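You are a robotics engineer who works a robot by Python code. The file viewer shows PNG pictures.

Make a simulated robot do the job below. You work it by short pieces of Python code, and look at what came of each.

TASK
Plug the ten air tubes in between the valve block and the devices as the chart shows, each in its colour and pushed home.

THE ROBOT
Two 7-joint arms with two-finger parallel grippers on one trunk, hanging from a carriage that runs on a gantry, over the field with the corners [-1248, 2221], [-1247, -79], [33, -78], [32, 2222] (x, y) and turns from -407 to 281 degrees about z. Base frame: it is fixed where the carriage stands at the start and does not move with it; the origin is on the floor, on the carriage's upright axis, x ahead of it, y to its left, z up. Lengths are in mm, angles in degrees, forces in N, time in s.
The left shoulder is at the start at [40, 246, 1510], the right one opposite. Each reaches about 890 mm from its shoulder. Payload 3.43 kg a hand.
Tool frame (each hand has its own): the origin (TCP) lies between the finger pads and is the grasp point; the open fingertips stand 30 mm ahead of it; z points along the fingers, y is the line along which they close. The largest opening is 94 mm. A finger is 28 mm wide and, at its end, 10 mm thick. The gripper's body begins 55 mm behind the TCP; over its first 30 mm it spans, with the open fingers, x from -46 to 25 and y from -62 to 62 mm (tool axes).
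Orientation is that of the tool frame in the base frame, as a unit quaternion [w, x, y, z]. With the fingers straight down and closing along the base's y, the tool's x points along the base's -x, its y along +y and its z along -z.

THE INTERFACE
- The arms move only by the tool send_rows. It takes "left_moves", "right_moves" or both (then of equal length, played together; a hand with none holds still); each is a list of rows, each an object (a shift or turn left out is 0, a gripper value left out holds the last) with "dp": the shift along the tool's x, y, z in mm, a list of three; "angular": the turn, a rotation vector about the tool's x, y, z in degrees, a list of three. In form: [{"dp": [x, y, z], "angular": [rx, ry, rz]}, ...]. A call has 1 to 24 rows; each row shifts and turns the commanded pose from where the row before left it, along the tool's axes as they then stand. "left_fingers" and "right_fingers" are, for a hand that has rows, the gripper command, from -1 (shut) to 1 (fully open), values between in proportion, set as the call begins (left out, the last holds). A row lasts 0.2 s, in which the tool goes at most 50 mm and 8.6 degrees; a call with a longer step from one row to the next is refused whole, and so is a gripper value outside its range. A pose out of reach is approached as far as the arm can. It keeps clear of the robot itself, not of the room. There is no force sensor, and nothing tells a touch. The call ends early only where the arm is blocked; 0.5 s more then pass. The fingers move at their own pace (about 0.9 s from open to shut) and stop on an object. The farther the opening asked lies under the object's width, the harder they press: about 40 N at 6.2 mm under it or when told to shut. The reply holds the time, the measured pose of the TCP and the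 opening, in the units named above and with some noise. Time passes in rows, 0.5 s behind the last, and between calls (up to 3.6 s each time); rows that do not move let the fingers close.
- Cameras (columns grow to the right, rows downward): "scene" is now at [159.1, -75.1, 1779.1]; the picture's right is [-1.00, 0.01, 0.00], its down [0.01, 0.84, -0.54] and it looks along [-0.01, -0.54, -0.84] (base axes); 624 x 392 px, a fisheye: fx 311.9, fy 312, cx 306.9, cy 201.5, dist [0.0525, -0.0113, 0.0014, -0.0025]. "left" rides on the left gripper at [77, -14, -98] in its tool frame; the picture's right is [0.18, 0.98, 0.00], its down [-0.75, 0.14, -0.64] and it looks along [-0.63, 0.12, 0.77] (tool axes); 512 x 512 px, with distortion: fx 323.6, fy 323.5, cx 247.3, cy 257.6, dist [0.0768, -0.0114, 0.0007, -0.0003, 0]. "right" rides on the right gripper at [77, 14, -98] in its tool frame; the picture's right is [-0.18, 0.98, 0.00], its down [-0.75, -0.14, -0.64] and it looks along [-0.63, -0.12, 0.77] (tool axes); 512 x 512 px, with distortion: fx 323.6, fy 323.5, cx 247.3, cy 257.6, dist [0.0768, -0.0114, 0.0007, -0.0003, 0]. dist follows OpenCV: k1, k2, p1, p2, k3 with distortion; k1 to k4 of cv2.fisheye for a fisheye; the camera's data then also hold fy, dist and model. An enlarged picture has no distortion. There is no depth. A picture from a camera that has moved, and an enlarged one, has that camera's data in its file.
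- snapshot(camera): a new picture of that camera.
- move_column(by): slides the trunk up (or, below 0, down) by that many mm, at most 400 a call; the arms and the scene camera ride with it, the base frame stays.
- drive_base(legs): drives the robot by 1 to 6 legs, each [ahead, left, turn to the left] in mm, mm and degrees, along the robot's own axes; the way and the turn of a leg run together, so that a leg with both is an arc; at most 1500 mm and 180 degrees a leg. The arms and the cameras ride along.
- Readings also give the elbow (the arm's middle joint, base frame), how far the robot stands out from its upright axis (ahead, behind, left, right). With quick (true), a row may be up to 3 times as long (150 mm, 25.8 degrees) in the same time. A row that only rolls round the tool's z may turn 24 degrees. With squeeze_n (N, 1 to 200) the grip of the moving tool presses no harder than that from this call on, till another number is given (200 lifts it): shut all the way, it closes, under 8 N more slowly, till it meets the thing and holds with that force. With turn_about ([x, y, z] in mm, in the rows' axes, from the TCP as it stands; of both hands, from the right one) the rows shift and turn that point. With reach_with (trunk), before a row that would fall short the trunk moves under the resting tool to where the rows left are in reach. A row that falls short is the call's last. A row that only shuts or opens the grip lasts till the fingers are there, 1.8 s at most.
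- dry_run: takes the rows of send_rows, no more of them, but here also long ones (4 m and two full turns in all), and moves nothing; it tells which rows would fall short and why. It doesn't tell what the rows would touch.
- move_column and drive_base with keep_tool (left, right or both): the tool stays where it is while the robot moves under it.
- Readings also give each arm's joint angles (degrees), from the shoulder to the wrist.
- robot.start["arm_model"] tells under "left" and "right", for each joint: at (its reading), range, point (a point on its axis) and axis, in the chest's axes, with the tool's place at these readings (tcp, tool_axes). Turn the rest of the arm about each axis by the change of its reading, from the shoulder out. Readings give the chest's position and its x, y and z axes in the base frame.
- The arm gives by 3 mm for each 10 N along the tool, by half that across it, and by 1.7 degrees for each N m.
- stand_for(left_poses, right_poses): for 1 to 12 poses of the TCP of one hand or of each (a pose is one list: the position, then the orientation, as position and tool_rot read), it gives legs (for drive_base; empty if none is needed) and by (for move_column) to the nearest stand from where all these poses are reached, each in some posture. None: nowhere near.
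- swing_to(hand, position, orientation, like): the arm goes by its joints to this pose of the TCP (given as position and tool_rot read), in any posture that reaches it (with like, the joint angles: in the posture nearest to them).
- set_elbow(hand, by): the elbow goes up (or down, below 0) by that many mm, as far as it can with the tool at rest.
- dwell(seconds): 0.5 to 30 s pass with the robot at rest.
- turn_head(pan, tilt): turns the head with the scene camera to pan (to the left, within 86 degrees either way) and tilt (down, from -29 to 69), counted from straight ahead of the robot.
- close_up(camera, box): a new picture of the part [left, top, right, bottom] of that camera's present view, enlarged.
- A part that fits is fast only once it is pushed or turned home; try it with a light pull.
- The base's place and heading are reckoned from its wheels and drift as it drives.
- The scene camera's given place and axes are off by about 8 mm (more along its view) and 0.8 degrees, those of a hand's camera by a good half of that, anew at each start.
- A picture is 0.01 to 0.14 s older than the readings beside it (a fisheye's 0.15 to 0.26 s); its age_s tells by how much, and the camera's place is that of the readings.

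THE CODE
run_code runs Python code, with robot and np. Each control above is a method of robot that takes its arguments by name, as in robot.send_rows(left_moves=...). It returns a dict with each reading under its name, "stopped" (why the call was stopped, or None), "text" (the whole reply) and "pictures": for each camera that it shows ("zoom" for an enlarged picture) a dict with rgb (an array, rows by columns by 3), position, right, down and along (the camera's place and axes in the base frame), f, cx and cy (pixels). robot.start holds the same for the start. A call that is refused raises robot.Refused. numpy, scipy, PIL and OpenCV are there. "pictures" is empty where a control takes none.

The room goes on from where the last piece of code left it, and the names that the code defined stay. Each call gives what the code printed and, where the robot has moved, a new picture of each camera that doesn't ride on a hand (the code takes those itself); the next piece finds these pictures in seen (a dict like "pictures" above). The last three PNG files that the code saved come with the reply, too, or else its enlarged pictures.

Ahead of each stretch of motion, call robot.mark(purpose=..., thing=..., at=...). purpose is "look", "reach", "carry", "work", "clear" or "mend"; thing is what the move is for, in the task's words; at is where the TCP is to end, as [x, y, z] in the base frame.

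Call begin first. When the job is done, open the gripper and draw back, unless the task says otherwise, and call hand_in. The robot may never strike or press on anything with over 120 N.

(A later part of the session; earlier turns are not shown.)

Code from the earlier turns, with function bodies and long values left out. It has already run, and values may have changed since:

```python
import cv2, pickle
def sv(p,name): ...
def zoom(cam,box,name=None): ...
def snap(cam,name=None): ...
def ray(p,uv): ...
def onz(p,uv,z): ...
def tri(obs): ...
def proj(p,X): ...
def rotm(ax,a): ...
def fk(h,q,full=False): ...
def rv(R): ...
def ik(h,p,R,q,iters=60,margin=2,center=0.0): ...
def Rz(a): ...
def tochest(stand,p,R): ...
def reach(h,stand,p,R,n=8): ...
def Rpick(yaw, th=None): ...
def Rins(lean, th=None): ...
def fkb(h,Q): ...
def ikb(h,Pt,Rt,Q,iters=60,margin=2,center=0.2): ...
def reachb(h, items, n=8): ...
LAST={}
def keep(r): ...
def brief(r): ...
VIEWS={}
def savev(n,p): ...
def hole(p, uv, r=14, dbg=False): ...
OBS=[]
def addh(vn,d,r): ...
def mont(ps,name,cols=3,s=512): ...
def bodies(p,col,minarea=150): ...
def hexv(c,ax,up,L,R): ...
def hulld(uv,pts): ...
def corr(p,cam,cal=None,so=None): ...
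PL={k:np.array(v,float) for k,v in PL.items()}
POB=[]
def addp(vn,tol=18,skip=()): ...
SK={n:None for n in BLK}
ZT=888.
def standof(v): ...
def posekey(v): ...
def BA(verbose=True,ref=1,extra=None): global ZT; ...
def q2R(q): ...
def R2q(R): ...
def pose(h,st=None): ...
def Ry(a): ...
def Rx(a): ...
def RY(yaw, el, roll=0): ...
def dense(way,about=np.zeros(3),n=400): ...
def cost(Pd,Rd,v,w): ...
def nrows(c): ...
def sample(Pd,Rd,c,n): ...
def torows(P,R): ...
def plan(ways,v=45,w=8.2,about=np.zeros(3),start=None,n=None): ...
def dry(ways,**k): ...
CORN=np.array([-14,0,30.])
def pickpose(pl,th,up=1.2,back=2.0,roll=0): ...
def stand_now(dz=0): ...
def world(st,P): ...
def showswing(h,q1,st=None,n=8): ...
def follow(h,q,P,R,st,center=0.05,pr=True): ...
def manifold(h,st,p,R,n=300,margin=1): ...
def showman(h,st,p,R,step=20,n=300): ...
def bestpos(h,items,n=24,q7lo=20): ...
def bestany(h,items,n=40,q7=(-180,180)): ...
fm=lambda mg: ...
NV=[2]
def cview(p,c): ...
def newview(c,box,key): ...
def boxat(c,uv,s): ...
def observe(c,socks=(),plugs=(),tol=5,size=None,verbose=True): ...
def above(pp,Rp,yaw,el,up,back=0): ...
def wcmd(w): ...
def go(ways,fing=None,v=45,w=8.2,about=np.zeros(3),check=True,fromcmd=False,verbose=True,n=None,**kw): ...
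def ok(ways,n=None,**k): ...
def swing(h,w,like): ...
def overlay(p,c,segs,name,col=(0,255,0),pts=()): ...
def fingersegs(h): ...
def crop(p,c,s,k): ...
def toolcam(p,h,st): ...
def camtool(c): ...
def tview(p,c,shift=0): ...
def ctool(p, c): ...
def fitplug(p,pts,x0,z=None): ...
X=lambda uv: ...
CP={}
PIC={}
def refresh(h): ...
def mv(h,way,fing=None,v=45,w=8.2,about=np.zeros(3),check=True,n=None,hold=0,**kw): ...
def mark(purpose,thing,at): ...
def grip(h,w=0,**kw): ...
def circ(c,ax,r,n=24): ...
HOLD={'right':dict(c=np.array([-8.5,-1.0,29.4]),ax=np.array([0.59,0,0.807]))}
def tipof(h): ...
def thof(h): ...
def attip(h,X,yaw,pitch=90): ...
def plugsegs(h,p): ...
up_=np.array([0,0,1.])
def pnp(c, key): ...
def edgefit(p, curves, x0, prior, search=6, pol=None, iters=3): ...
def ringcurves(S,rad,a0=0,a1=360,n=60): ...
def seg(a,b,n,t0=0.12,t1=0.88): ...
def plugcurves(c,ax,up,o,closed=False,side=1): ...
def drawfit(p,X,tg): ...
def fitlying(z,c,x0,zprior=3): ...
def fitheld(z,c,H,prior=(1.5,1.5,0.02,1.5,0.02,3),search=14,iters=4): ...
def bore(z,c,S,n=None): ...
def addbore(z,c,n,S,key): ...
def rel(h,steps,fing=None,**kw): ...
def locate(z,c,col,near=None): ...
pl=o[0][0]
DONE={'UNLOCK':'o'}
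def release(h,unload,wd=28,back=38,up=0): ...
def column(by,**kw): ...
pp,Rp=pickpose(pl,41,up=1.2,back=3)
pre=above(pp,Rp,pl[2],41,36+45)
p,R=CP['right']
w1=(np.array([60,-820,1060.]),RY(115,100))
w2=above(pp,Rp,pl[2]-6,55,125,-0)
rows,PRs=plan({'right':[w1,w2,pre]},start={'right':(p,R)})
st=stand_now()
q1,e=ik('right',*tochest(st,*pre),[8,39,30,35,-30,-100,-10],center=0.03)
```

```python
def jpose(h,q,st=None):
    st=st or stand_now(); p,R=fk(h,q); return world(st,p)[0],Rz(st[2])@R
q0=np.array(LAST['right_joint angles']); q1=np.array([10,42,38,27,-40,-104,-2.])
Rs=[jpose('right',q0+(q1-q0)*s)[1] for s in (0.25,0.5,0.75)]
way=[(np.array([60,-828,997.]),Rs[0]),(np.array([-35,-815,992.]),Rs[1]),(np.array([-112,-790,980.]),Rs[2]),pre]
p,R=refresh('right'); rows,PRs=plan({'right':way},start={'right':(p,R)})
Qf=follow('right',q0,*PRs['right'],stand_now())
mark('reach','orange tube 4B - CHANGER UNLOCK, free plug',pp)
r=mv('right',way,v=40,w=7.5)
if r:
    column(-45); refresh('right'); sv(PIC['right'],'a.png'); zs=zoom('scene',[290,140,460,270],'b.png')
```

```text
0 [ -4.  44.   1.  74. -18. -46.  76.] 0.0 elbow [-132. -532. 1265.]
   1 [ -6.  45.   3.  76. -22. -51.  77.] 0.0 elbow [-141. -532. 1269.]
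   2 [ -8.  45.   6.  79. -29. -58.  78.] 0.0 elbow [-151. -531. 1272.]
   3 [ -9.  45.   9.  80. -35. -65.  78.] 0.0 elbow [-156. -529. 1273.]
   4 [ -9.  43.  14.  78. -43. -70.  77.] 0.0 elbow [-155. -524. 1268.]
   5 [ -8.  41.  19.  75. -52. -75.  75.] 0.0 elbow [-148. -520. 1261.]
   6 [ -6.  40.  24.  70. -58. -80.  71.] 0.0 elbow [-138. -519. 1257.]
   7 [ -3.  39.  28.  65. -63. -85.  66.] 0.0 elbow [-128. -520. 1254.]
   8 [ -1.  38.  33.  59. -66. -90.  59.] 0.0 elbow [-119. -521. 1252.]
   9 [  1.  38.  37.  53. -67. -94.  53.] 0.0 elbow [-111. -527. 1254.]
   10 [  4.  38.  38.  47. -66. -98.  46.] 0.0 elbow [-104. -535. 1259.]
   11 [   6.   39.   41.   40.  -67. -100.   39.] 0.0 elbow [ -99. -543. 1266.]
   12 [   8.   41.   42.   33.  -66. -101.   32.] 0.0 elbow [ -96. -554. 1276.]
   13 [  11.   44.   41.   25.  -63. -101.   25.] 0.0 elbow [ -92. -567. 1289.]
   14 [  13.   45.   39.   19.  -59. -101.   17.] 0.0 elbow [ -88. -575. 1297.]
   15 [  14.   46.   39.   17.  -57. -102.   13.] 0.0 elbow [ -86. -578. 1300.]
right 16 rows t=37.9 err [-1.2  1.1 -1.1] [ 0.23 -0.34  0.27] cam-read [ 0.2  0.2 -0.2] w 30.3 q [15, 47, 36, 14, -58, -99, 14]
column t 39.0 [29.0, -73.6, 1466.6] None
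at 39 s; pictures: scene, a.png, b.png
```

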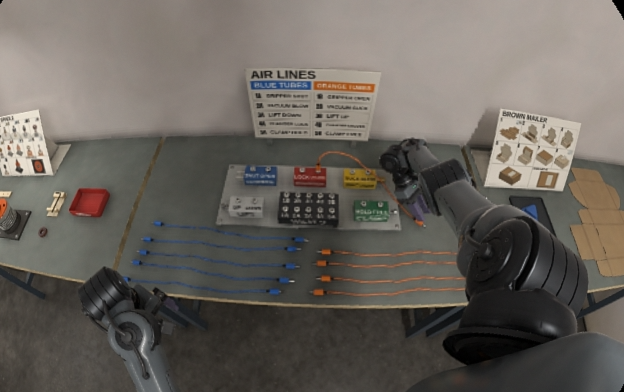

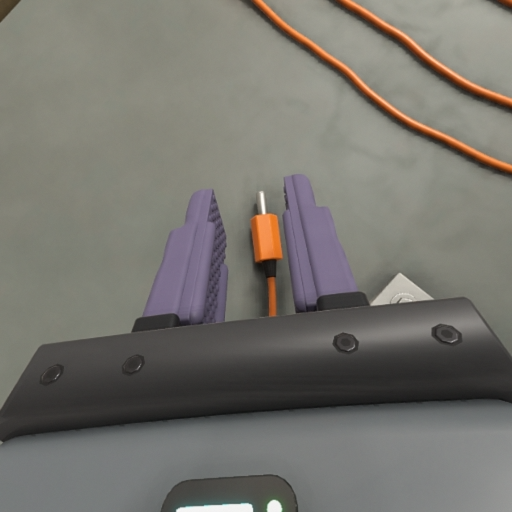

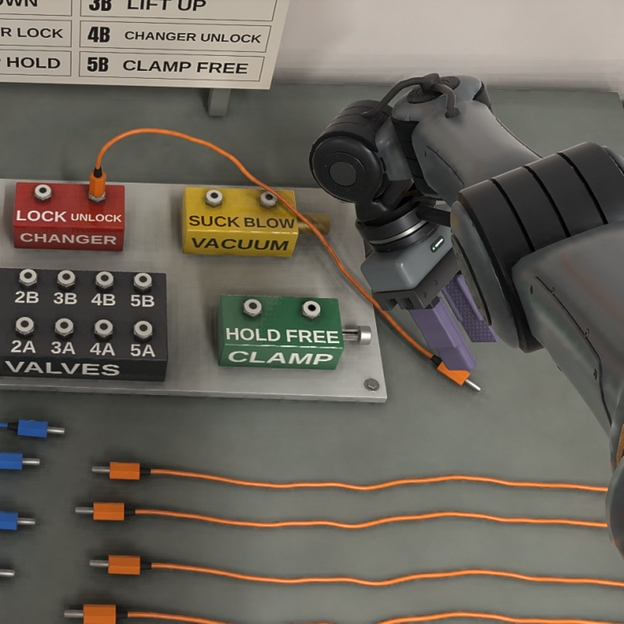

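```python
def seeplug(h,n,size=110):
    c=h[0].upper(); refresh(h); q=cview(PIC[h],c); X=np.r_[PL[n][:2],ZT+6.93]; ax=Rz(PL[n][2])[:,0]
    uv=proj(q,X+4*ax)[0]; z=zoom(h,boxat(c,uv,size)); q=cview(z,c)
    bs=sorted(bodies(z,n[0]),key=lambda b:np.linalg.norm(b['c']-proj(q,X)[0]))
    if not bs: return None,None,z,None
    b=bs[0]; x0=np.r_[onz(q,b['c'],X[2])[:2],PL[n][2]]
    xt,e1=fitplug(q,b['pts'],x0,X[2]); xm,e2=fitplug(q,b['pts'],xt[:3])
    xe,fr,im=fitlying(z,c,np.r_[xt[:2],X[2],xt[2]])
    zz=(X[2]+xm[3]+xe[2])/3 if (e2<1.2 and fr>0.7) else X[2]
    o=q['position']; cc=o+(xe[:3]-o)*(zz-o[2])/(xe[2]-o[2]); ct=o+(xe[:3]-o)*(X[2]-o[2])/(xe[2]-o[2])
    print(n,'at',ct[:2].round(1),'yaw',round(xe[3],1),round(xt[2],1),'| z table',round(X[2],1),'mask',round(xm[3],1),'edge',round(xe[2],1),'fit',round(e2,2),round(fr,2))
    return np.r_[ct[:2],xe[3]],cc,z,im
YC={'right':-1.35,'left':0.}
def pickpose(pl,th,up=1.2,back=2.0,roll=0,yc=0):
    R=RY(pl[2],th,roll); t=Rz(pl[2])[:,0]
    return np.array([pl[0],pl[1],ZT+up])-back*t-R@(CORN+[0,yc,0]),R
PRE={}
def check_pick(h,n):
    pl,cc,z,im=seeplug(h,n); p,R=CP[h]; ax=Rz(pl[2])[:,0]; cn=p+R@(CORN+[0,YC[h],0]); d=cn-cc
    print('corner vs plug: along',round(d@ax,1),'side',round(d@np.cross(up_,ax),1),'below axis',round(-d[2],1),'yaw off',round(np.degrees(np.arcsin(R[:,1]@ax)),1))
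    PRE[h]=dict(c=R.T@(cc-p),ax=R.T@ax); return im,d,ax
def descend(h,n,th,back=2.5,up=0.8,dyaw=0):
    pl,cc,z,im=seeplug(h,n); PL[n]=pl
    pp,Rp=pickpose(pl+[0,0,dyaw],th,up=up,back=back,yc=YC[h])
    r=mv(h,[(pp+[0,0,15],Rp),(pp,Rp)],v=12,w=3)
    if r is None: return None
    im2,d,ax=check_pick(h,n); return im,im2
o=descend('right','oo1',41,back=3)
if o: mont(list(o),'a.png',cols=2)
```

```text
oo1 at [-173.1 -735.4] yaw 138.8 138.8 | z table 867.1 mask 867.0 edge 868.1 fit 0.26 0.82
right 5 rows t=40.5 err [-0.6  1.   0.7] [0.07 0.23 0.14] cam-read [0.1 0.7 1. ] w 30.3 q [16, 44, 29, 13, -32, -94, -7]
oo1 at [-173.1 -735.3] yaw 138.9 138.7 | z table 867.1 mask 867.1 edge 868.2 fit 0.56 0.78
corner vs plug: along -1.8 side -0.2 below axis 5.8 yaw off 0.1
at 40 s; pictures: scene, a.png
```

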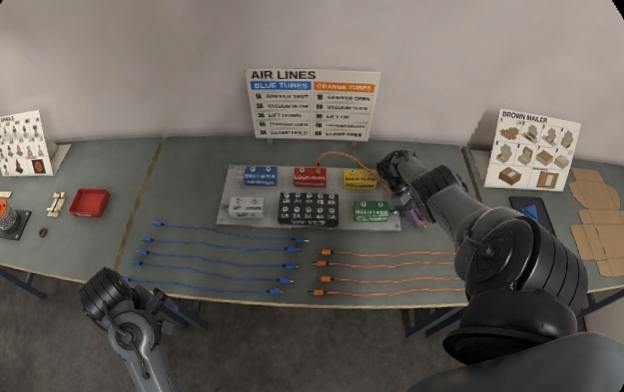

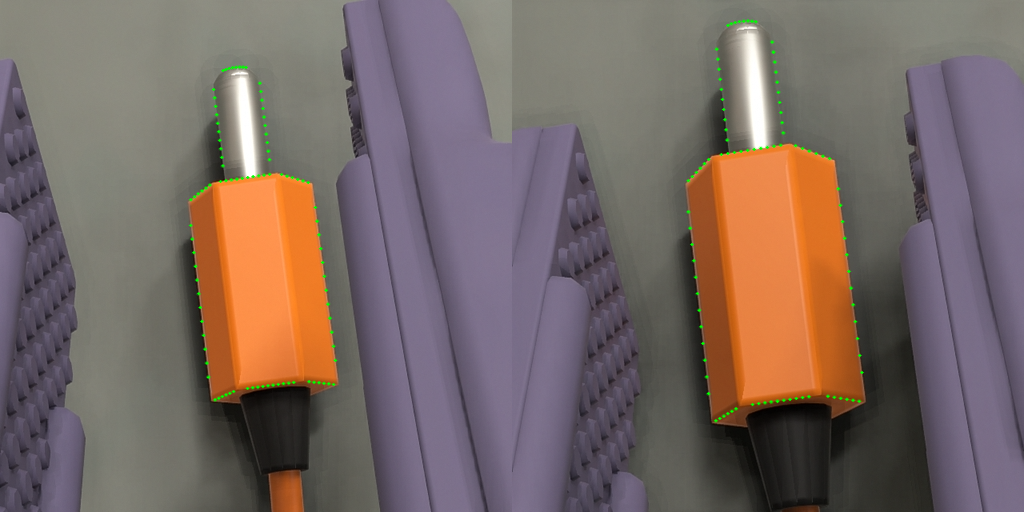

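```python
def heldzoom(h):
    c=h[0].upper(); H=HOLD[h]; q=tview(PIC[h],c); uv=proj(q,H['c']+7*H['ax'])[0]; return zoom(h,boxat(c,uv,110))
def take(h):
    grip(h); H=dict(c=PRE[h]['c'].copy(),ax=PRE[h]['ax'].copy()); H['c'][1]=YC[h]; H['ax'][1]=0; H['ax']/=np.linalg.norm(H['ax']); HOLD[h]=H
    z=heldzoom(h); H2,x,fr,im=fitheld(z,h[0].upper(),H); print('held',H2,x,round(fr,2))
    if fr>0.4: HOLD[h]=H2
    return im
im=take('right')
p,R=refresh('right'); tip0=p+R@tipof('right'); S=SK['4B']
way=[attip('right',tip0+[8,-4,40],137,10),attip('right',[-60,-745,975],125,45),attip('right',[90,-780,975],112,80),attip('right',S+[0,0,18],105)]
mark('carry','orange tube plug to valve port 4B',attip('right',S-[0,0,16],105)[0])
if 13<LAST['right_width']<15.5: r=mv('right',way,about=tipof('right'),v=32,w=7)
mont([im,PIC['right']],'a.png',cols=2); zs=zoom('scene',[260,130,420,260],'b.png')
```

```text
grip t 41.4 w 14.5 moved [ 0.1  0.1 -0.1] None
held {'c': array([-8.77, -1.47, 27.24]), 'ax': array([ 0.65, -0.02,  0.76])} [-0.45 -0.12 -0.    1.35  0.   -0.52] 0.65
NOT SENT: right hand would fall short: row 14 (row 14: the arm would meet the robot's body; short by 18.0 mm and 3.0 degrees; another posture of the arm reaches the last pose; with reach_with the robot looks for a place from which the rows are in reach)
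at 41 s; pictures: scene, a.png, b.png
```

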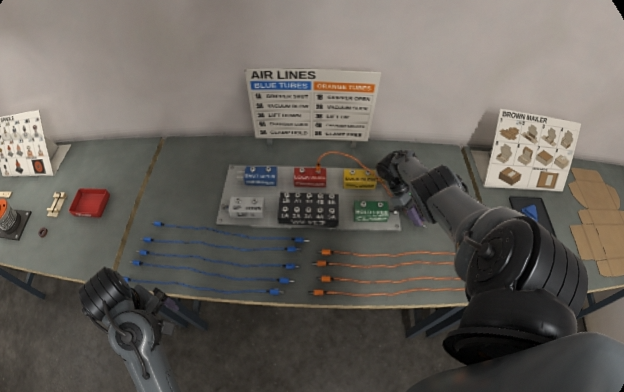

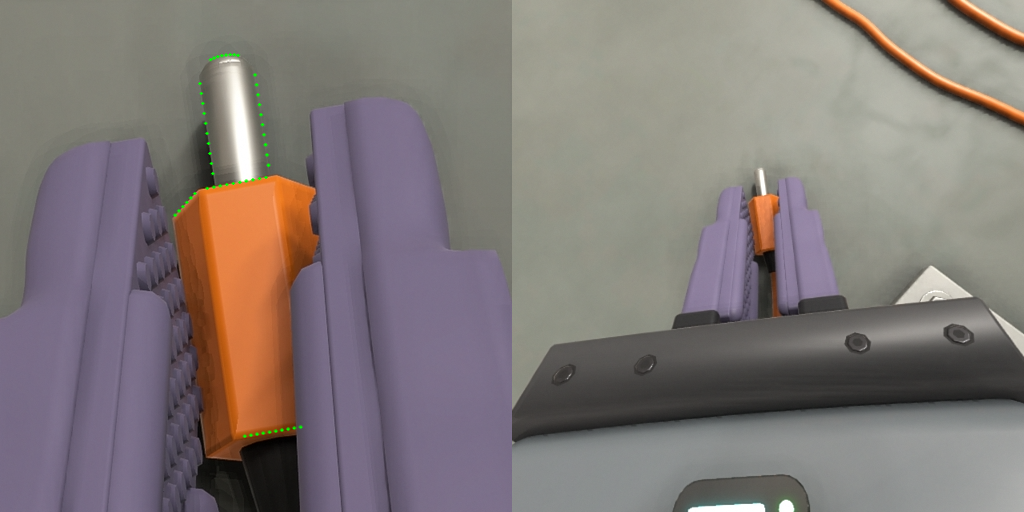

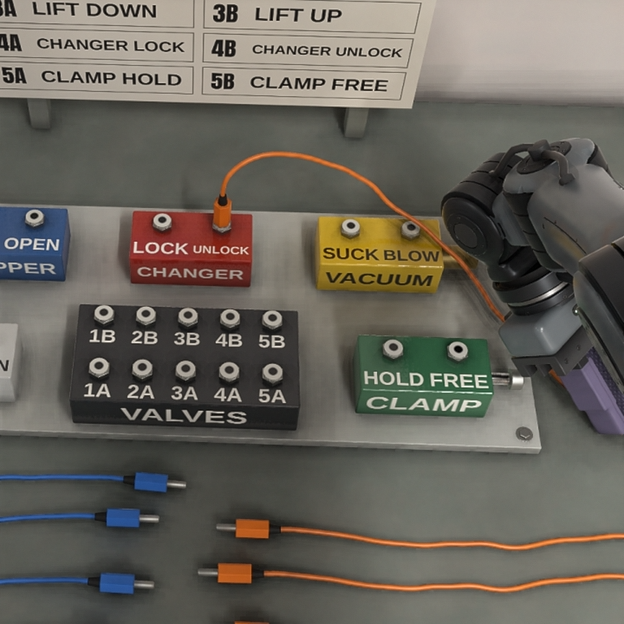

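```python
h='right'; st0=refresh(h)
rows,PRs=plan({h:way},start={h:st0},about=tipof(h),v=32,w=7); follow(h,np.array(LAST['right_joint angles']),*PRs[h],stand_now())
V={}
V['a']=[attip(h,tip0+[8,-4,40],137,10),attip(h,[-60,-765,955],125,35),attip(h,[90,-795,965],112,70),attip(h,S+[0,0,18],105)]
V['b']=[attip(h,tip0+[8,-4,40],135,10),attip(h,[-60,-775,955],115,35),attip(h,[80,-795,960],102,65),attip(h,S+[0,0,18],100)]
V['c']=[attip(h,tip0+[8,-4,40],137,10),attip(h,[-50,-775,955],128,30),attip(h,[100,-800,960],118,60),attip(h,S+[0,0,18],112)]
for k,wy in V.items(): print(k,ok({h:wy},start={h:st0},about=tipof(h),v=32,w=7))
```

```text
0 [ 15.  43.  30.  15. -30. -95.  -9.] 0.0 elbow [ -71. -568. 1244.]
   1 [ 10.  43.  41.  22. -52. -99.   9.] 0.0 elbow [ -92. -563. 1242.]
   2 [   9.   42.   59.   28.  -77. -109.   28.] 0.0 elbow [-103. -557. 1238.]
   3 [  11.   41.   68.   31.  -82. -113.   31.] 15.2 elbow [ -99. -555. 1235.]
   4 [  11.   37.   74.   40.  -82. -113.   30.] 34.2 elbow [ -90. -542. 1220.]
   5 [  -3.   19.   58.   84.    0. -113.  -37.] 4.7 elbow [ -99. -435. 1154.]
   6 [   0.   16.   60.   90.    0. -113.  -35.] 0.9 elbow [ -80. -426. 1148.]
   7 [   2.   12.   61.   94.    2. -111.  -35.] 0.0 elbow [ -61. -415. 1143.]
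   8 [   4.    9.   61.   98.    3. -106.  -34.] 0.0 elbow [ -45. -399. 1138.]
   9 [   5.    5.   61.  101.    5. -101.  -33.] 0.0 elbow [ -29. -382. 1134.]
   10 [  6.   1.  60. 104.   7. -95. -31.] 0.0 elbow [ -14. -364. 1132.]
   11 [  7.  -3.  59. 106.   8. -87. -30.] 0.0 elbow [   2. -346. 1131.]
   12 [  7.  -7.  58. 107.   9. -79. -28.] 0.0 elbow [  18. -327. 1132.]
   13 [  7.  -9.  54. 106.  11. -70. -25.] 0.0 elbow [  21. -312. 1133.]
   14 [  5.  -9.  48. 103.  14. -61. -20.] 0.0 elbow [  15. -306. 1131.]
   15 [  4.  -9.  44.  99.  17. -55. -16.] 0.0 elbow [  11. -306. 1131.]
   16 [  3.  -8.  42.  98.  18. -52. -14.] 0.0 elbow [   6. -308. 1130.]
a (False, "right hand would fall short: row 15 (row 15: the arm would meet the robot's body; short by 10.0 mm and 3.0 degrees; another posture of the arm reaches the last pose; with reach_with the robot looks for a place from which the rows are in reach)")
b (False, "right hand would fall short: row 6, 7, 15 (row 6: the arm would meet the robot's body; short by 10.0 mm and 2.0 degrees; another posture of the arm reaches the last pose; with reach_with the robot looks for a place from which the rows are in reach)")
c (False, "right hand would fall short: row 16 (row 16: the arm would meet the robot's body; short by 7.0 mm and 4.0 degrees; another posture of the arm reaches the last pose; with reach_with the robot looks for a place from which the rows are in reach)")
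at 41 s; pictures: scene
```

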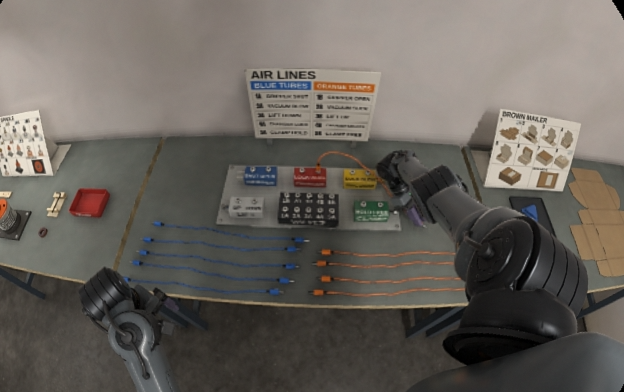

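```python
def jway(h,q1,pts,ss,about,end,q0=None):
    q0=np.array(LAST[h+'_joint angles']) if q0 is None else q0; out=[]
    for X,s in zip(pts,ss):
        R=jpose(h,q0+(q1-q0)*s)[1]; out.append((np.array(X,float)-R@about,R))
    return out+[end]
def jshow(h,q1,about,n=8):
    q0=np.array(LAST[h+'_joint angles'])
    for s in np.linspace(0,1,n+1):
        p,R=jpose(h,q0+(q1-q0)*s); print('  ',round(s,2),'pt',(p+R@about).round(),'z',R[:,2].round(2),'y',R[:,1].round(2))
end=attip(h,S+[0,0,18],105); st=stand_now()
showman(h,st,*end,step=25)
q1,e=ik(h,*tochest(st,*end),[-10,40,5,100,-20,-50,70],center=0); print(q1.round(),e); jshow(h,q1,tipof(h))
way=jway(h,q1,[tip0+[20,-12,42],[-80,-790,950],[20,-810,968],[110,-805,962]],[0.1,0.3,0.55,0.82],tipof(h),end)
print(ok({h:way},start={h:st0},about=tipof(h),v=32,w=7))
rows,PRs=plan({h:way},start={h:st0},about=tipof(h),v=32,w=7); follow(h,np.array(LAST['right_joint angles']),*PRs[h],stand_now());
```

```text
[  81.   -5.  137.   98.    5.  -37. -114.] m 10 elbow [ 260. -449. 1393.]
    [  78.   -8.  133.   98.    6.  -38. -109.] m 14 elbow [ 263. -431. 1377.]
    [ 61. -19. 111.  98.  13. -40. -87.] m 4 elbow [ 249. -360. 1298.]
    [ 19. -18.  60.  97.  19. -48. -38.] m 5 elbow [ 101. -292. 1159.]
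    [  4.  -9.  43.  98.  18. -52. -15.] m 14 elbow [  12. -306. 1131.]
    [ -8.   5.  28.  98.  13. -55.  11.] m 28 elbow [ -78. -348. 1130.]
    [-14.  19.  19.  98.   5. -57.  36.] m 42 elbow [-141. -400. 1153.]
    [-16.  23.  16.  98.   3. -57.  43.] m 46 elbow [-155. -416. 1163.]
    [-20.  48.   0.  98. -10. -56.  84.] m 46 elbow [-195. -520. 1245.]
    [-11.  66. -21.  98. -17. -53. 112.] m 46 elbow [-177. -588. 1318.]
    [ 23.  77. -65.  97. -19. -50. 132.] m 40 elbow [-136. -626. 1374.]
    [  4.  74. -42.  97. -18. -51. 125.] m 47 elbow [-155. -613. 1353.]
    [ 43.  77. -89.  97. -19. -49. 138.] m 34 elbow [-120. -635. 1391.]
[-20.  41.   6.  98.  -6. -57.  72.] 0.0008223044846115015
   0.0 pt [-197. -716.  868.] z [-0.57  0.5  -0.65] y [ 0.66  0.75 -0.  ]
   0.12 pt [-196. -772.  869.] z [-0.62  0.31 -0.73] y [ 0.66  0.7  -0.27]
   0.25 pt [-180. -823.  874.] z [-0.63  0.1  -0.77] y [ 0.66  0.59 -0.46]
   0.38 pt [-148. -863.  882.] z [-0.6  -0.11 -0.8 ] y [ 0.68  0.46 -0.57]
   0.5 pt [-101. -888.  891.] z [-0.52 -0.3  -0.8 ] y [ 0.73  0.34 -0.6 ]
   0.62 pt [ -43. -895.  899.] z [-0.39 -0.45 -0.8 ] y [ 0.8   0.26 -0.54]
   0.75 pt [  23. -882.  908.] z [-0.23 -0.57 -0.79] y [ 0.88  0.22 -0.41]
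   0.88 pt [  92. -847.  920.] z [-0.04 -0.63 -0.78] y [ 0.95  0.23 -0.23]
   1.0 pt [ 157. -793.  937.] z [ 0.17 -0.63 -0.76] y [ 0.97  0.26 -0.  ]
(False, "right hand would fall short: row 5, 6, 7, 8, 9, 10, 11, 12, 13, 14, 15, 16, 17, 18 (row 5: the arm would meet the robot's body; short by 30.0 mm and 6.0 degrees; another posture of the arm reaches the last pose; with reach_with the robot looks for a place from which the rows are in reach)")
   0 [ 15.  43.  30.  15. -30. -95.  -9.] 0.0 elbow [ -71. -568. 1244.]
   1 [ 10.  42.  37.  23. -49. -99.  11.] 0.0 elbow [ -88. -559. 1237.]
   2 [   8.   38.   47.   34.  -65. -108.   28.] 0.0 elbow [ -93. -542. 1220.]
   3 [   3.   31.   50.   53.  -54. -113.   20.] 0.1 elbow [ -98. -503. 1190.]
   4 [   2.   30.   47.   60.  -49. -112.   21.] 0.0 elbow [ -95. -497. 1186.]
   5 [   3.   30.   42.   63.  -46. -111.   24.] 0.0 elbow [ -92. -499. 1186.]
   6 [   3.   31.   37.   66.  -42. -109.   28.] 0.0 elbow [ -90. -501. 1188.]
   7 [   2.   30.   34.   72.  -40. -107.   31.] 0.0 elbow [ -93. -496. 1184.]
   8 [   0.   30.   31.   77.  -38. -105.   35.] 0.0 elbow [ -98. -491. 1182.]
   9 [  -1.   31.   27.   81.  -35. -102.   40.] 0.0 elbow [-106. -489. 1183.]
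   10 [ -3.  33.  22.  85. -32. -99.  46.] 0.0 elbow [-116. -491. 1186.]
   11 [ -6.  33.  20.  88. -30. -95.  50.] 0.0 elbow [-125. -488. 1187.]
   12 [ -8.  34.  18.  91. -28. -90.  55.] 0.0 elbow [-136. -487. 1190.]
   13 [-10.  36.  15.  94. -25. -84.  60.] 0.0 elbow [-149. -489. 1196.]
   14 [-13.  39.  10.  97. -20. -79.  65.] 0.0 elbow [-164. -497. 1208.]
   15 [-15.  41.   9.  98. -16. -73.  68.] 0.0 elbow [-174. -497. 1213.]
   16 [-17.  41.   8.  98. -12. -65.  70.] 0.0 elbow [-182. -493. 1215.]
   17 [-19.  41.   6.  98.  -8. -60.  71.] 0.0 elbow [-188. -490. 1216.]
   18 [-20.  40.   6.  98.  -6. -57.  71.] 0.0 elbow [-191. -488. 1215.]
at 41 s; pictures: scene
```

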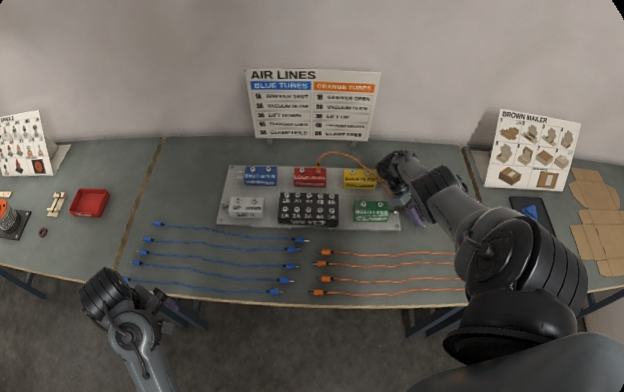

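```python
column(45); st0=refresh(h); tip0=st0[0]+st0[1]@tipof(h); st=stand_now(); print(tip0)
q1,e=ik(h,*tochest(st,*end),[-15,38,5,88,-10,-50,70],center=0); print(q1.round(),e)
V={}
V['j']=jway(h,q1,[[-150,-770,932],[-60,-805,955],[50,-810,965],[125,-800,958]],[0.15,0.4,0.65,0.88],tipof(h),end)
V['a']=[attip(h,[-130,-760,940],130,25),attip(h,[-30,-790,955],120,50),attip(h,[100,-795,960],110,78),end]
V['b']=[attip(h,[-150,-750,930],135,25),attip(h,[-60,-790,950],125,55),attip(h,[80,-795,960],112,82),end]
for k,wy in V.items(): print(k,ok({h:wy},start={h:st0},about=tipof(h),v=32,w=7))
for k in 'ja':
    rows,PRs=plan({h:V[k]},start={h:st0},about=tipof(h),v=32,w=7); print(k); print(follow(h,np.array(LAST['right_joint angles']),*PRs[h],stand_now(),pr=False)[::2].round())
```

```text
column t 42.6 [30.0, -74.1, 1508.5] None
[-194.98 -718.38  911.45]
[-17.  39.   0.  91.   0. -52.  69.] 0.05074448117154575
j (True, 'every row is in reach')
a (True, 'every row is in reach')
b (True, 'every row is in reach')
j
[[ 15.  43.  30.  15. -31. -95.  -8.]
 [ 12.  42.  32.  26. -41. -97.   9.]
 [  8.  39.  33.  41. -46. -99.  24.]
 [  3.  35.  32.  56. -46. -98.  35.]
 [ -1.  34.  25.  68. -41. -96.  45.]
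 [ -5.  35.  19.  78. -36. -90.  54.]
 [ -8.  39.   8.  85. -28. -83.  64.]
 [-12.  42.   3.  91. -19. -73.  71.]
 [-16.  46.  -3.  93.  -8. -60.  76.]
 [-17.  45.  -5.  91.  -2. -52.  77.]]
a
[[  15.   43.   30.   15.  -31.  -95.   -8.]
 [  11.   43.   45.   24.  -54.  -97.   12.]
 [   9.   40.   60.   34.  -71.  -99.   26.]
 [  11.   31.   71.   51.  -74. -102.   29.]
 [  11.   22.   73.   67.  -67.  -96.   26.]
 [   6.   14.   66.   81.  -59.  -84.   29.]
 [  -5.   13.   50.   91.  -42.  -69.   37.]
 [ -14.   18.   27.   94.  -11.  -57.   39.]
 [ -14.   21.   15.   91.    7.  -51.   38.]]
at 43 s; pictures: scene
```

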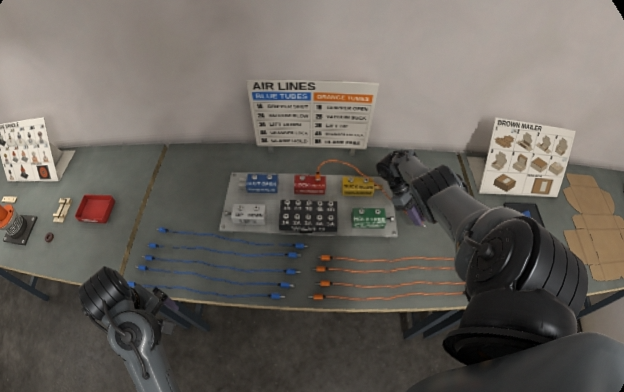

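```python
NEI={'LOCK':['UNLOCK'],'UNLOCK':['LOCK'],'SHUT':['OPEN'],'OPEN':['SHUT'],'SUCK':['BLOW'],'BLOW':['SUCK'],'UP':['DOWN'],'DOWN':['UP'],'HOLD':['FREE'],'FREE':['HOLD']}
def align(h,n,refit=True):
    c=h[0].upper(); refresh(h); z=heldzoom(h); H2,x,fr,im=fitheld(z,c,HOLD[h],search=8); print('held change',x.round(2),round(fr,2))
    if refit and fr>0.4: HOLD[h]=H2
    others=sorted([k for k in SK if k not in DONE and k!=n and np.linalg.norm(SK[k]-SK[n])<175],key=lambda k:np.linalg.norm(SK[k]-SK[n]))[:5]
    f,vs=observe(c,[n]+others,(),size=85,tol=5); key=f'{c}v{NV[0]}'; got=[m for v,m,uv in OBS if VIEWS[v].get('key')==key]
    p,R=CP[h]; q=cview(PIC[h],c); tip=p+R@tipof(h)
    uv=(proj(q,SK[n])[0]+proj(q,tip+[0,0,5])[0])/2; z2=zoom(h,boxat(c,uv,90))
    if n not in got:
        d=pnp(c,key)[0] if got else np.zeros(3); S2,fr=bore(z2,c,SK[n]+d); print('bore fit',round(fr,2))
        if fr>0.5: addbore(z2,c,n,S2,key); got.append(n)
    d,s_,res=pnp(c,key) if got else (np.zeros(3),None,np.zeros(1)); S=SK[n]+d
    if n in got:
        v,m,uv=[o for o in OBS if o[1]==n and VIEWS[o[0]].get('key')==key][0]; S=onz(cview(VIEWS[v],c),uv,S[2])
    e=tip-S; print('shift',d,s_,'res',np.abs(res).max().round(2),'| tip-socket',e,'axis',R@HOLD[h]['ax'])
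    return S,e,[im,overlay(z2,c,plugsegs(h,z2)+[circ(S,up_,3.54)],None),PIC[h]['rgb']]
r=mv(h,V['j'],about=tipof(h),v=32,w=7)
S,e,ims=align(h,'4B'); mont(ims,'a.png'); zs=zoom('scene',[260,130,420,260],'b.png')
```

```text
right 18 rows t=46.6 err [0.5 1.4 0.4] [0.06 0.15 0.07] cam-read [ 0.4  0.5 -0.2] w 14.5 q [-16, 48, -8, 91, -3, -52, 82]
held change [-0.02  0.28 -0.    0.77  0.    1.07] 0.74
Rv13 [('4B', [-0.7, 1.7]), ('5B', [-0.6, 1.6]), ('3B', [-0.9, 1.6]), ('4A', [-0.8, 1.4]), ('3A', [-1.0, 1.4]), ('5A', [-0.6, 1.2])]
shift [-0.66  0.9  -0.41] [0.01 0.04 0.03] res 1.61 | tip-socket [ 0.78  0.53 18.67] axis [-0.04 -0.01 -1.  ]
at 47 s; pictures: scene, a.png, b.png
```

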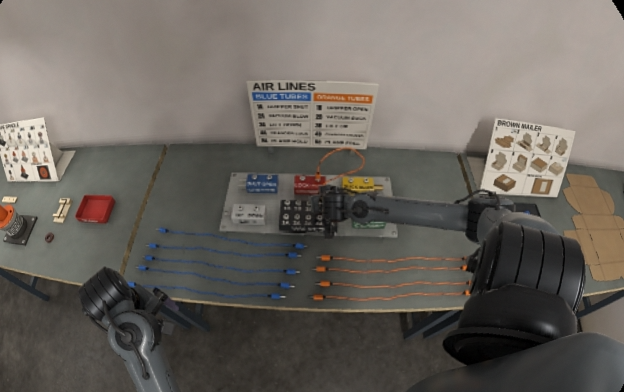

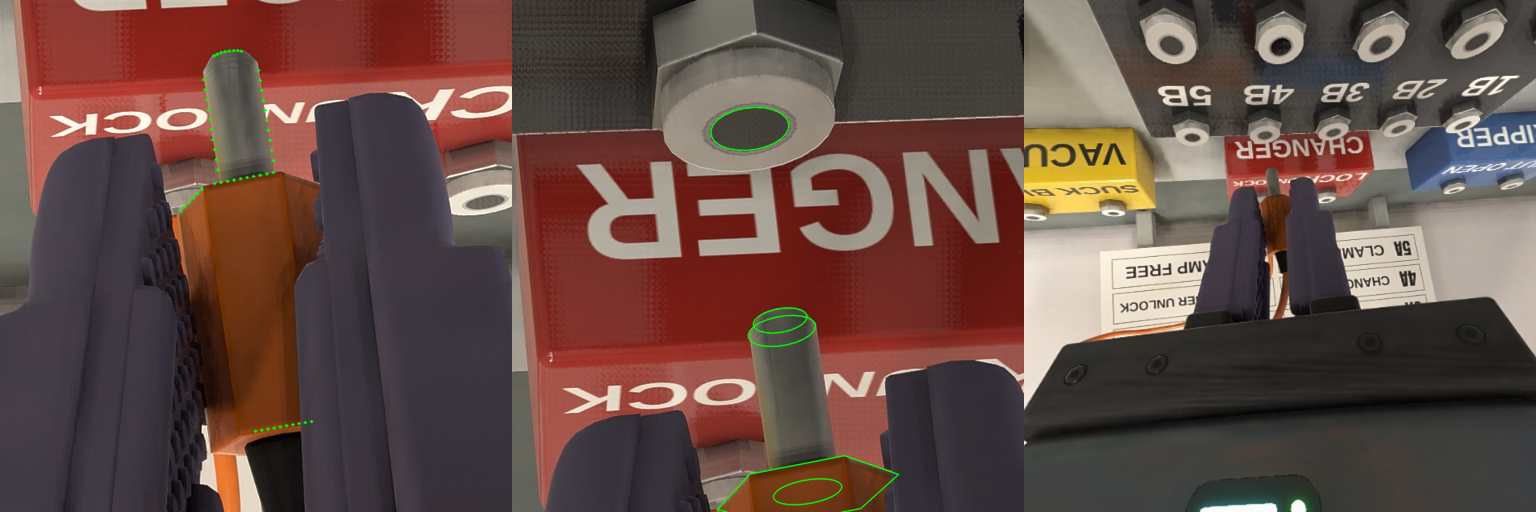

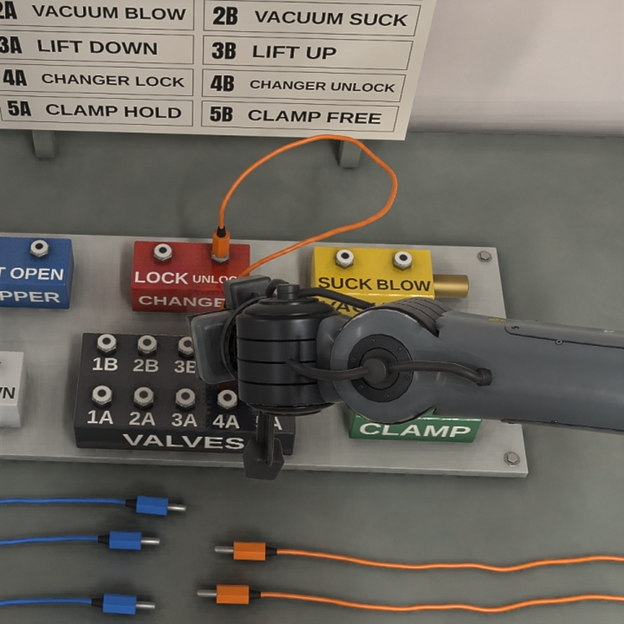

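```python
def upright(h,X,frac=1.0):
    p,R=CP[h]; a=R@HOLD[h]['ax']; w=np.cross(a,[0,0,-1.]); R2=cv2.Rodrigues(w*frac)[0]@R
    return np.array(X)-R2@tipof(h),R2
r=mv(h,[upright(h,S+[0,0,3.5],0.7)],v=7,w=3,about=tipof(h))
S,e,ims=align(h,'4B',refit=False); mont(ims,'a.png')
```

```text
right 4 rows t=48.6 err [ 0.  -1.3  0.2] [-0.25 -0.11 -0.08] cam-read [1.7 0.2 0.1] w 14.4 q [-16, 47, -10, 88, -1, -48, 82]
held change [ 0.01 -0.19 -0.   -0.58  0.    0.34] 0.78
Rv14 [('5B', [-0.2, 0.4]), ('3B', [-0.2, 0.4]), ('4A', [-0.3, 0.3]), ('3A', [-0.3, 0.4]), ('5A', [-0.2, 0.2])]
bore fit 1.0
shift [-0.22  0.23 -0.05] [0.01 0.04 0.03] res 1.58 | tip-socket [-0.36 -0.8   3.47] axis [-0.01 -0.01 -1.  ]
at 49 s; pictures: scene, a.png
```

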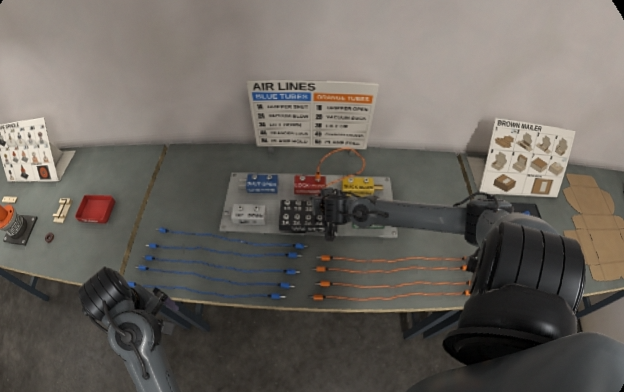

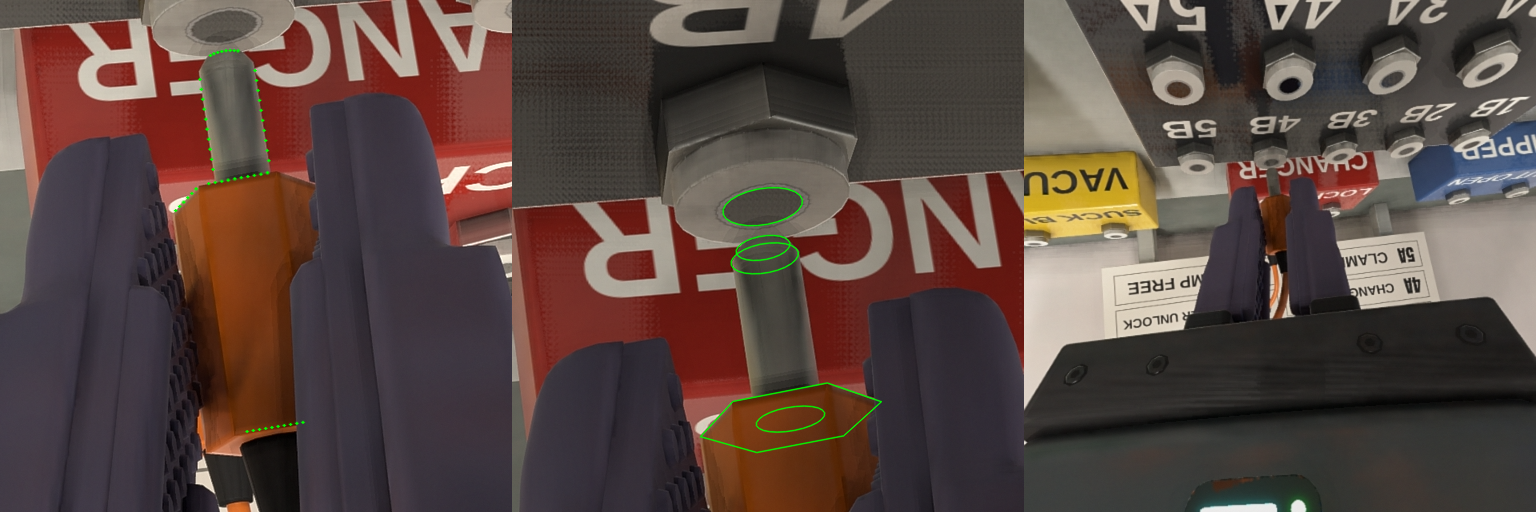

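```python
def tipz(h,S): p,R=CP[h]; return p+R@tipof(h)-S
def seatzoom(h):
    c=h[0].upper(); H=HOLD[h]; q=tview(PIC[h],c); uv=proj(q,H['c']+12*H['ax'])[0]; return zoom(h,boxat(c,uv,85))
def insert(h,n,S,e,deep=24.5):
    p,R=CP[h]; mark('work',f'push plug home in port {n}',p-e-[0,0,16])
    dz=e[2]+7.5
    rel(h,[[-e[0],-e[1],-0.8],[0,0,-1.2],[0,0,-(dz-2)*.3],[0,0,-(dz-2)*.35],[0,0,-(dz-2)*.35]]); t=tipz(h,S); z0=seatzoom(h); print('entered',t)
    if t[2]>-3.3: print('NOT IN'); return False,[z0]
    d=deep-7.5
    rel(h,[[0,0,-d*f] for f in (.25,.25,.22,.18,.1,0)]); t=tipz(h,S); z1=seatzoom(h); print('pushed',t)
    if t[2]>-14.6: print('NOT HOME?'); return False,[z0,z1]
    u=deep-12.5
    rel(h,[[0,0,u*f] for f in (.35,.35,.3)]); t=tipz(h,S); z2=seatzoom(h); print('pulled',t)
    return True,[z0,z1,z2]
good,ims=insert(h,'4B',S,e); mont(ims,'a.png')
```

```text
t=49.8 asked [  0.4   0.8 -11. ] cam [ 0.7  0.9 -8.5] read [ 0.5  1.2 -8.5] rot [-0.4  -0.07 -0.08] w 14.4 None
entered [ 0.31 -0.2  -4.88]
t=51.3 asked [  0.   0. -17.] cam [ -0.1  -0.3 -12.2] read [ -0.2  -1.1 -11.1] rot [-0.46 -0.08 -0.31] w 14.4 None
pushed [  0.12  -0.85 -16.87]
t=52.1 asked [ 0.  0. 12.] cam [-0.7 -1.2  0.9] read [ 0.  -0.5  0.4] rot [0.75 0.46 0.34] w 14.4 None
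pulled [ -0.83  -1.44 -16.37]
at 52 s; pictures: scene, a.png
```

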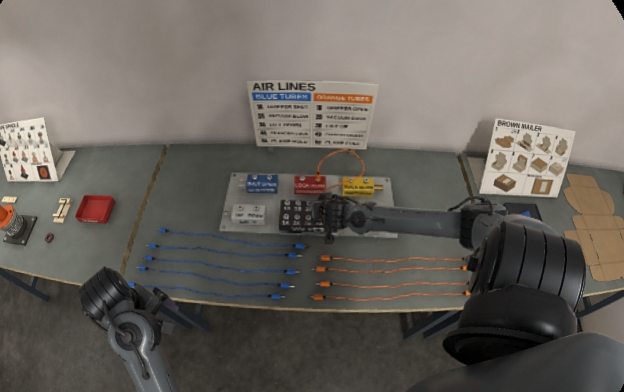

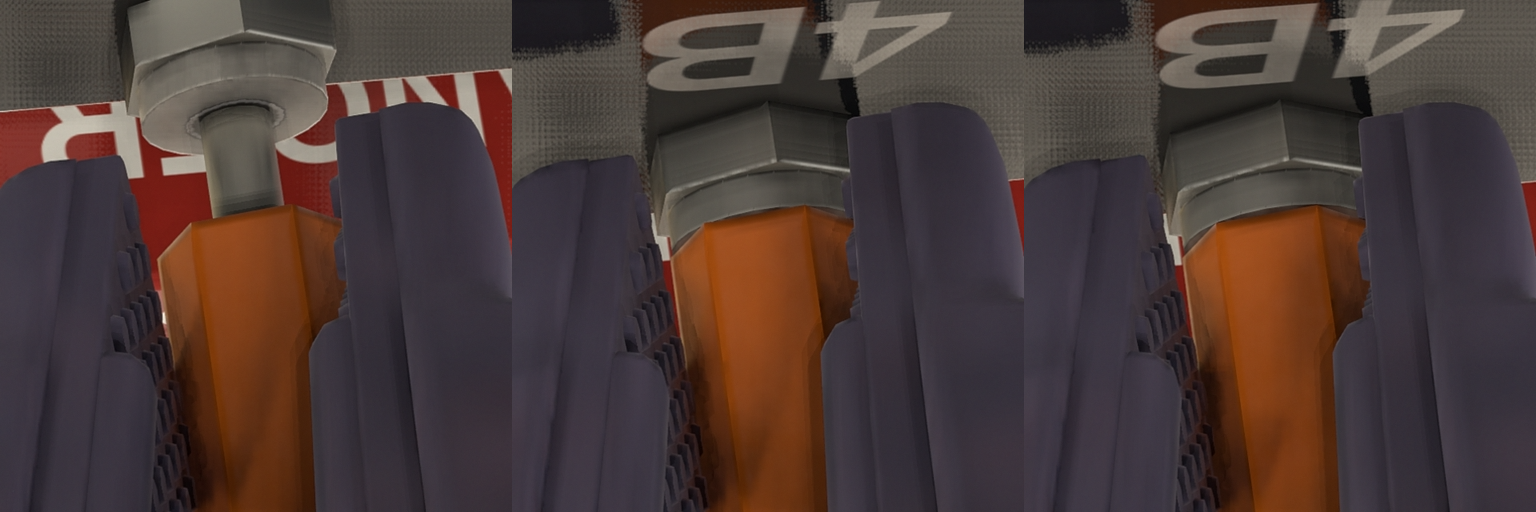

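```python
DONE['4B']='o'; p,R=CP[h]
mark('clear','orange plug in valve port 4B',p-38*R[:,2])
release(h,-3,wd=30,back=36,up=6)
zr1=zoom('right',[190,110,320,240]); zs=zoom('scene',[270,120,410,260],'b.png'); mont([zr1,PIC[h]],'a.png',cols=2)
st=stand_now()
for n in ('oo2','oo3','oo4','oo5'):
    print(n,PL[n]); showman(h,st,*pickpose(PL[n],36),step=40,n=300)
```

```text
released t 53.8 [-6.6 25.2 37. ] w 30.4 None
oo2 [-350.36 -620.94  180.16]
    [  -1.    5.   72.   58.   63.  -30. -147.] m 21 elbow [ -66. -367. 1175.]
    [ -27.   16.   27.   61.   55.  -71. -102.] m 29 elbow [-199. -359. 1211.]
    [-31.  19.  24.  64.  46. -76. -90.] m 35 elbow [-219. -362. 1224.]
    [-38.  24.  22.  70.  14. -81. -56.] m 28 elbow [-257. -373. 1253.]
    [-37.  39.  12.  62. -53. -72.  14.] m 29 elbow [-255. -456. 1286.]
    [-35.  42.   7.  60. -58. -69.  21.] m 26 elbow [-249. -471. 1291.]
    [162. 121. 139.  57. -65. -40.  53.] m 8 elbow [-197. -548. 1319.]
    [  23.   61. -116.   62.  -53.  -10.   80.] m 31 elbow [-110. -595. 1331.]
    [ -8.  61. -60.  58. -64. -31.  61.] m 20 elbow [-176. -565. 1324.]
    [ 34.  14. 136.  68.  25.  10. 161.] m 11 elbow [  57. -479. 1230.]
oo3 [-336.7  -588.48  180.93]
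    [  -2.   -2.   72.   66.   64.  -29. -149.] m 20 elbow [ -54. -329. 1171.]
    [ -31.   15.   21.   67.   59.  -74. -101.] m 25 elbow [-215. -339. 1218.]
    [-36.  18.  17.  71.  48. -79. -86.] m 30 elbow [-239. -346. 1234.]
    [-41.  22.  17.  75.  21. -83. -58.] m 25 elbow [-266. -355. 1257.]
    [-39.  37.  13.  68. -57. -76.  20.] m 27 elbow [-264. -437. 1284.]
    [-39.  37.  12.  68. -58. -75.  21.] m 26 elbow [-264. -440. 1284.]
    [159. 122. 141.  64. -68. -43.  60.] m 6 elbow [-205. -543. 1318.]
    [  24.   61. -116.   69.  -55.  -15.   85.] m 29 elbow [-108. -596. 1332.]
    [-11.  61. -57.  65. -66. -35.  67.] m 18 elbow [-183. -562. 1325.]
    [161. 121. 137.  64. -68. -41.  61.] m 9 elbow [-200. -547. 1320.]
    [ 33.   7. 133.  75.  26.   6. 166.] m 6 elbow [  78. -444. 1220.]
oo4 [-350.38 -534.76  180.02]
    [ -10.   -8.   67.   72.   64.  -34. -144.] m 15 elbow [ -76. -277. 1174.]
    [ -36.   10.   21.   73.   63.  -73. -101.] m 21 elbow [-229. -301. 1226.]
    [-39.  13.  17.  74.  57. -76. -92.] m 27 elbow [-245. -307. 1237.]
    [-47.  19.  15.  80.  26. -83. -58.] m 19 elbow [-283. -325. 1270.]
    [-47.  30.  16.  77. -47. -80.  12.] m 19 elbow [-291. -387. 1290.]
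    [-45.  34.  11.  74. -58. -76.  26.] m 21 elbow [-284. -414. 1293.]
    [  19.   61. -113.   75.  -55.  -19.   91.] m 29 elbow [-121. -590. 1328.]
    [-16.  61. -57.  72. -65. -38.  74.] m 19 elbow [-198. -553. 1326.]
    [157. 121. 134.  72. -67. -42.  70.] m 13 elbow [-213. -541. 1323.]
    [  34.   55. -140.   77.  -46.  -11.  102.] m 7 elbow [ -69. -596. 1322.]
    [ 33.   4. 138.  81.  21.   2. 166.] m 6 elbow [  87. -425. 1216.]
oo5 [-330.34 -501.58  181.08]
    [   0.  -16.   84.   80.   57.  -22. -154.] m 7 elbow [  -8. -257. 1177.]
    [ -39.   10.   12.   77.   70.  -75. -101.] m 14 elbow [-239. -292. 1233.]
    [-44.  16.   7.  80.  56. -82. -81.] m 22 elbow [-269. -310. 1256.]
    [-49.  19.   7.  84.  33. -85. -57.] m 17 elbow [-290. -321. 1277.]
    [-48.  28.  14.  81. -51. -83.  19.] m 18 elbow [-293. -374. 1288.]
    [-45.  32.  10.  79. -63. -80.  33.] m 21 elbow [-285. -398. 1287.]
    [  23.   58. -119.   80.  -56.  -21.   99.] m 28 elbow [-102. -589. 1319.]
    [-15.  59. -58.  77. -69. -41.  81.] m 15 elbow [-196. -548. 1317.]
    [157. 123. 134.  76. -72. -46.  76.] m 12 elbow [-213. -533. 1314.]
    [  26.   57. -123.   81.  -55.  -20.  100.] m 24 elbow [ -94. -590. 1318.]
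    [ 36.  -1. 142.  86.  16.   1. 166.] m 5 elbow [ 112. -406. 1221.]
at 54 s; pictures: scene, b.png, a.png
```

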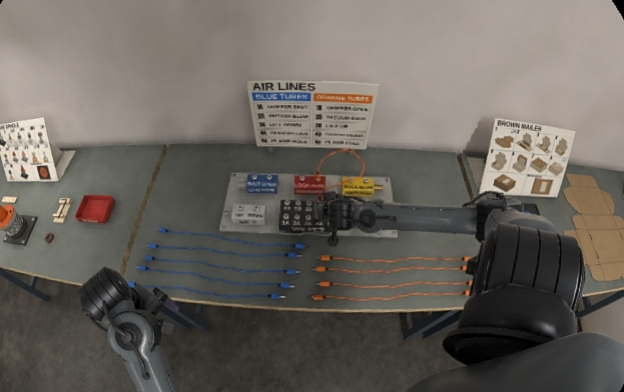

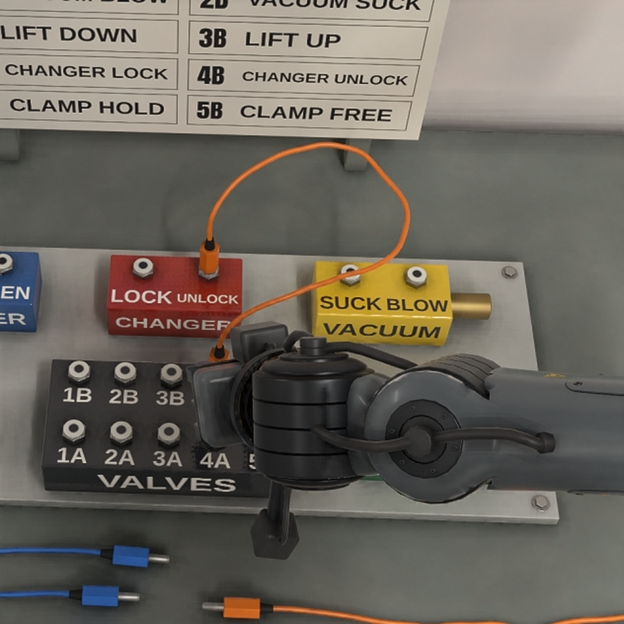

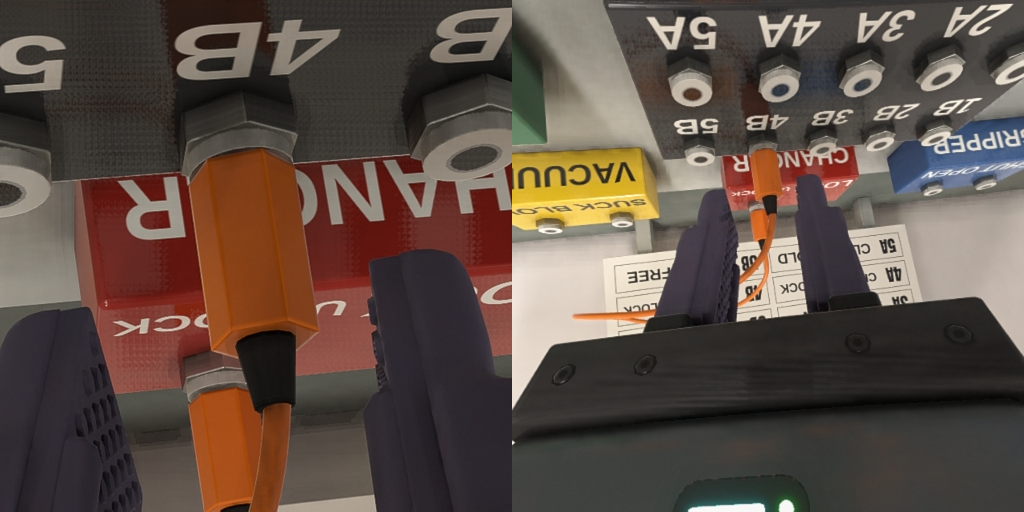

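```python
def autoway(h,end,q1,about,lift=0,n=4,zmin=None,st=None):
    # orientation by joint interpolation, the point 'about' on a straight line with a raised middle
    p,R=refresh(h); a=p+R@about; b=end[0]+end[1]@about; ss=np.linspace(0,1,n+2)[1:-1]
    pts=[a+(b-a)*s+np.array([0,0,lift*np.sin(np.pi*s)]) for s in ss]
    return jway(h,q1,pts,ss,about,end)
def preview(h,way,about,v=45,w=8.2,every=3):
    st0=CP[h]; rows,PRs=plan({h:way},start={h:st0},about=about,v=v,w=w); P,R=PRs[h]
    Q=follow(h,np.array(LAST[h+'_joint angles']),P,R,stand_now(),pr=False); o,_=camtool(h[0].upper())
    for k in list(range(0,len(P)-1,every))+[len(P)-1]: print('  ',k,'pt',(P[k]+R[k]@about).round(),'cam',(P[k]+R[k]@(o+[10,0,-12])).round(),'wrist',(P[k]-190*R[k][:,2]).round(),'q',Q[k].round())
    print(len(P)-1,'rows',ok({h:way},start={h:st0},about=about,v=v,w=w))
n='oo2'; pp,Rp=pickpose(PL[n],36,yc=YC[h]); pre=above(pp,Rp,PL[n][2],36,34)
q1,e=ik(h,*tochest(stand_now(),*pre),[-40,35,15,72,-45,-82,8],center=0.02); print(q1.round(),e); jshow(h,q1,CORN)
way=autoway(h,pre,q1,CORN,lift=25); preview(h,way,CORN)
```

```text
[-43.  33.  27.  73. -52. -82.   4.] 2.7148437747439747e-07
   0.0 pt [ 150. -774.  970.] z [ 0.19 -0.63 -0.75] y [0.97 0.26 0.03]
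   0.12 pt [  96. -774.  940.] z [ 0.04 -0.59 -0.8 ] y [ 0.92  0.33 -0.19]
   0.25 pt [  37. -769.  914.] z [-0.1  -0.54 -0.84] y [ 0.82  0.43 -0.38]
   0.38 pt [ -25. -758.  894.] z [-0.25 -0.47 -0.84] y [ 0.68  0.54 -0.5 ]
   0.5 pt [ -90. -741.  880.] z [-0.39 -0.39 -0.83] y [ 0.51  0.66 -0.55]
   0.62 pt [-157. -718.  873.] z [-0.52 -0.3  -0.8 ] y [ 0.34  0.78 -0.52]
   0.75 pt [-223. -689.  873.] z [-0.64 -0.2  -0.74] y [ 0.19  0.89 -0.41]
   0.88 pt [-287. -656.  880.] z [-0.73 -0.1  -0.67] y [ 0.07  0.97 -0.23]
   1.0 pt [-348. -620.  895.] z [-0.81 -0.   -0.59] y [-0.  1.  0.]
   0 pt [ 153. -774.  970.] cam [ 122. -608. 1009.] wrist [ 108. -625. 1126.] q [-21.  49.  -8.  96.   1. -52.  83.]
   3 pt [  68. -748.  970.] cam [  36. -588. 1030.] wrist [  63. -612. 1143.] q [-33.  52.   2. 103. -17. -61.  83.]
   6 pt [ -29. -718.  965.] cam [ -55. -573. 1057.] wrist [  13. -604. 1149.] q [-41.  47.  15. 105. -43. -68.  80.]
   9 pt [-125. -688.  953.] cam [-135. -569. 1078.] wrist [ -38. -604. 1137.] q [-42.  40.  24. 100. -65. -74.  71.]
   12 pt [-220. -659.  932.] cam [-205. -577. 1084.] wrist [ -93. -609. 1105.] q [-42.  36.  27.  90. -75. -78.  55.]
   15 pt [-314. -630.  906.] cam [-271. -597. 1071.] wrist [-155. -617. 1058.] q [-42.  39.  22.  75. -71. -75.  35.]
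   17 pt [-348. -620.  895.] cam [-295. -605. 1059.] wrist [-179. -619. 1036.] q [-41.  41.  17.  68. -68. -73.  26.]
17 rows (True, 'every row is in reach')
at 54 s; pictures: scene
```

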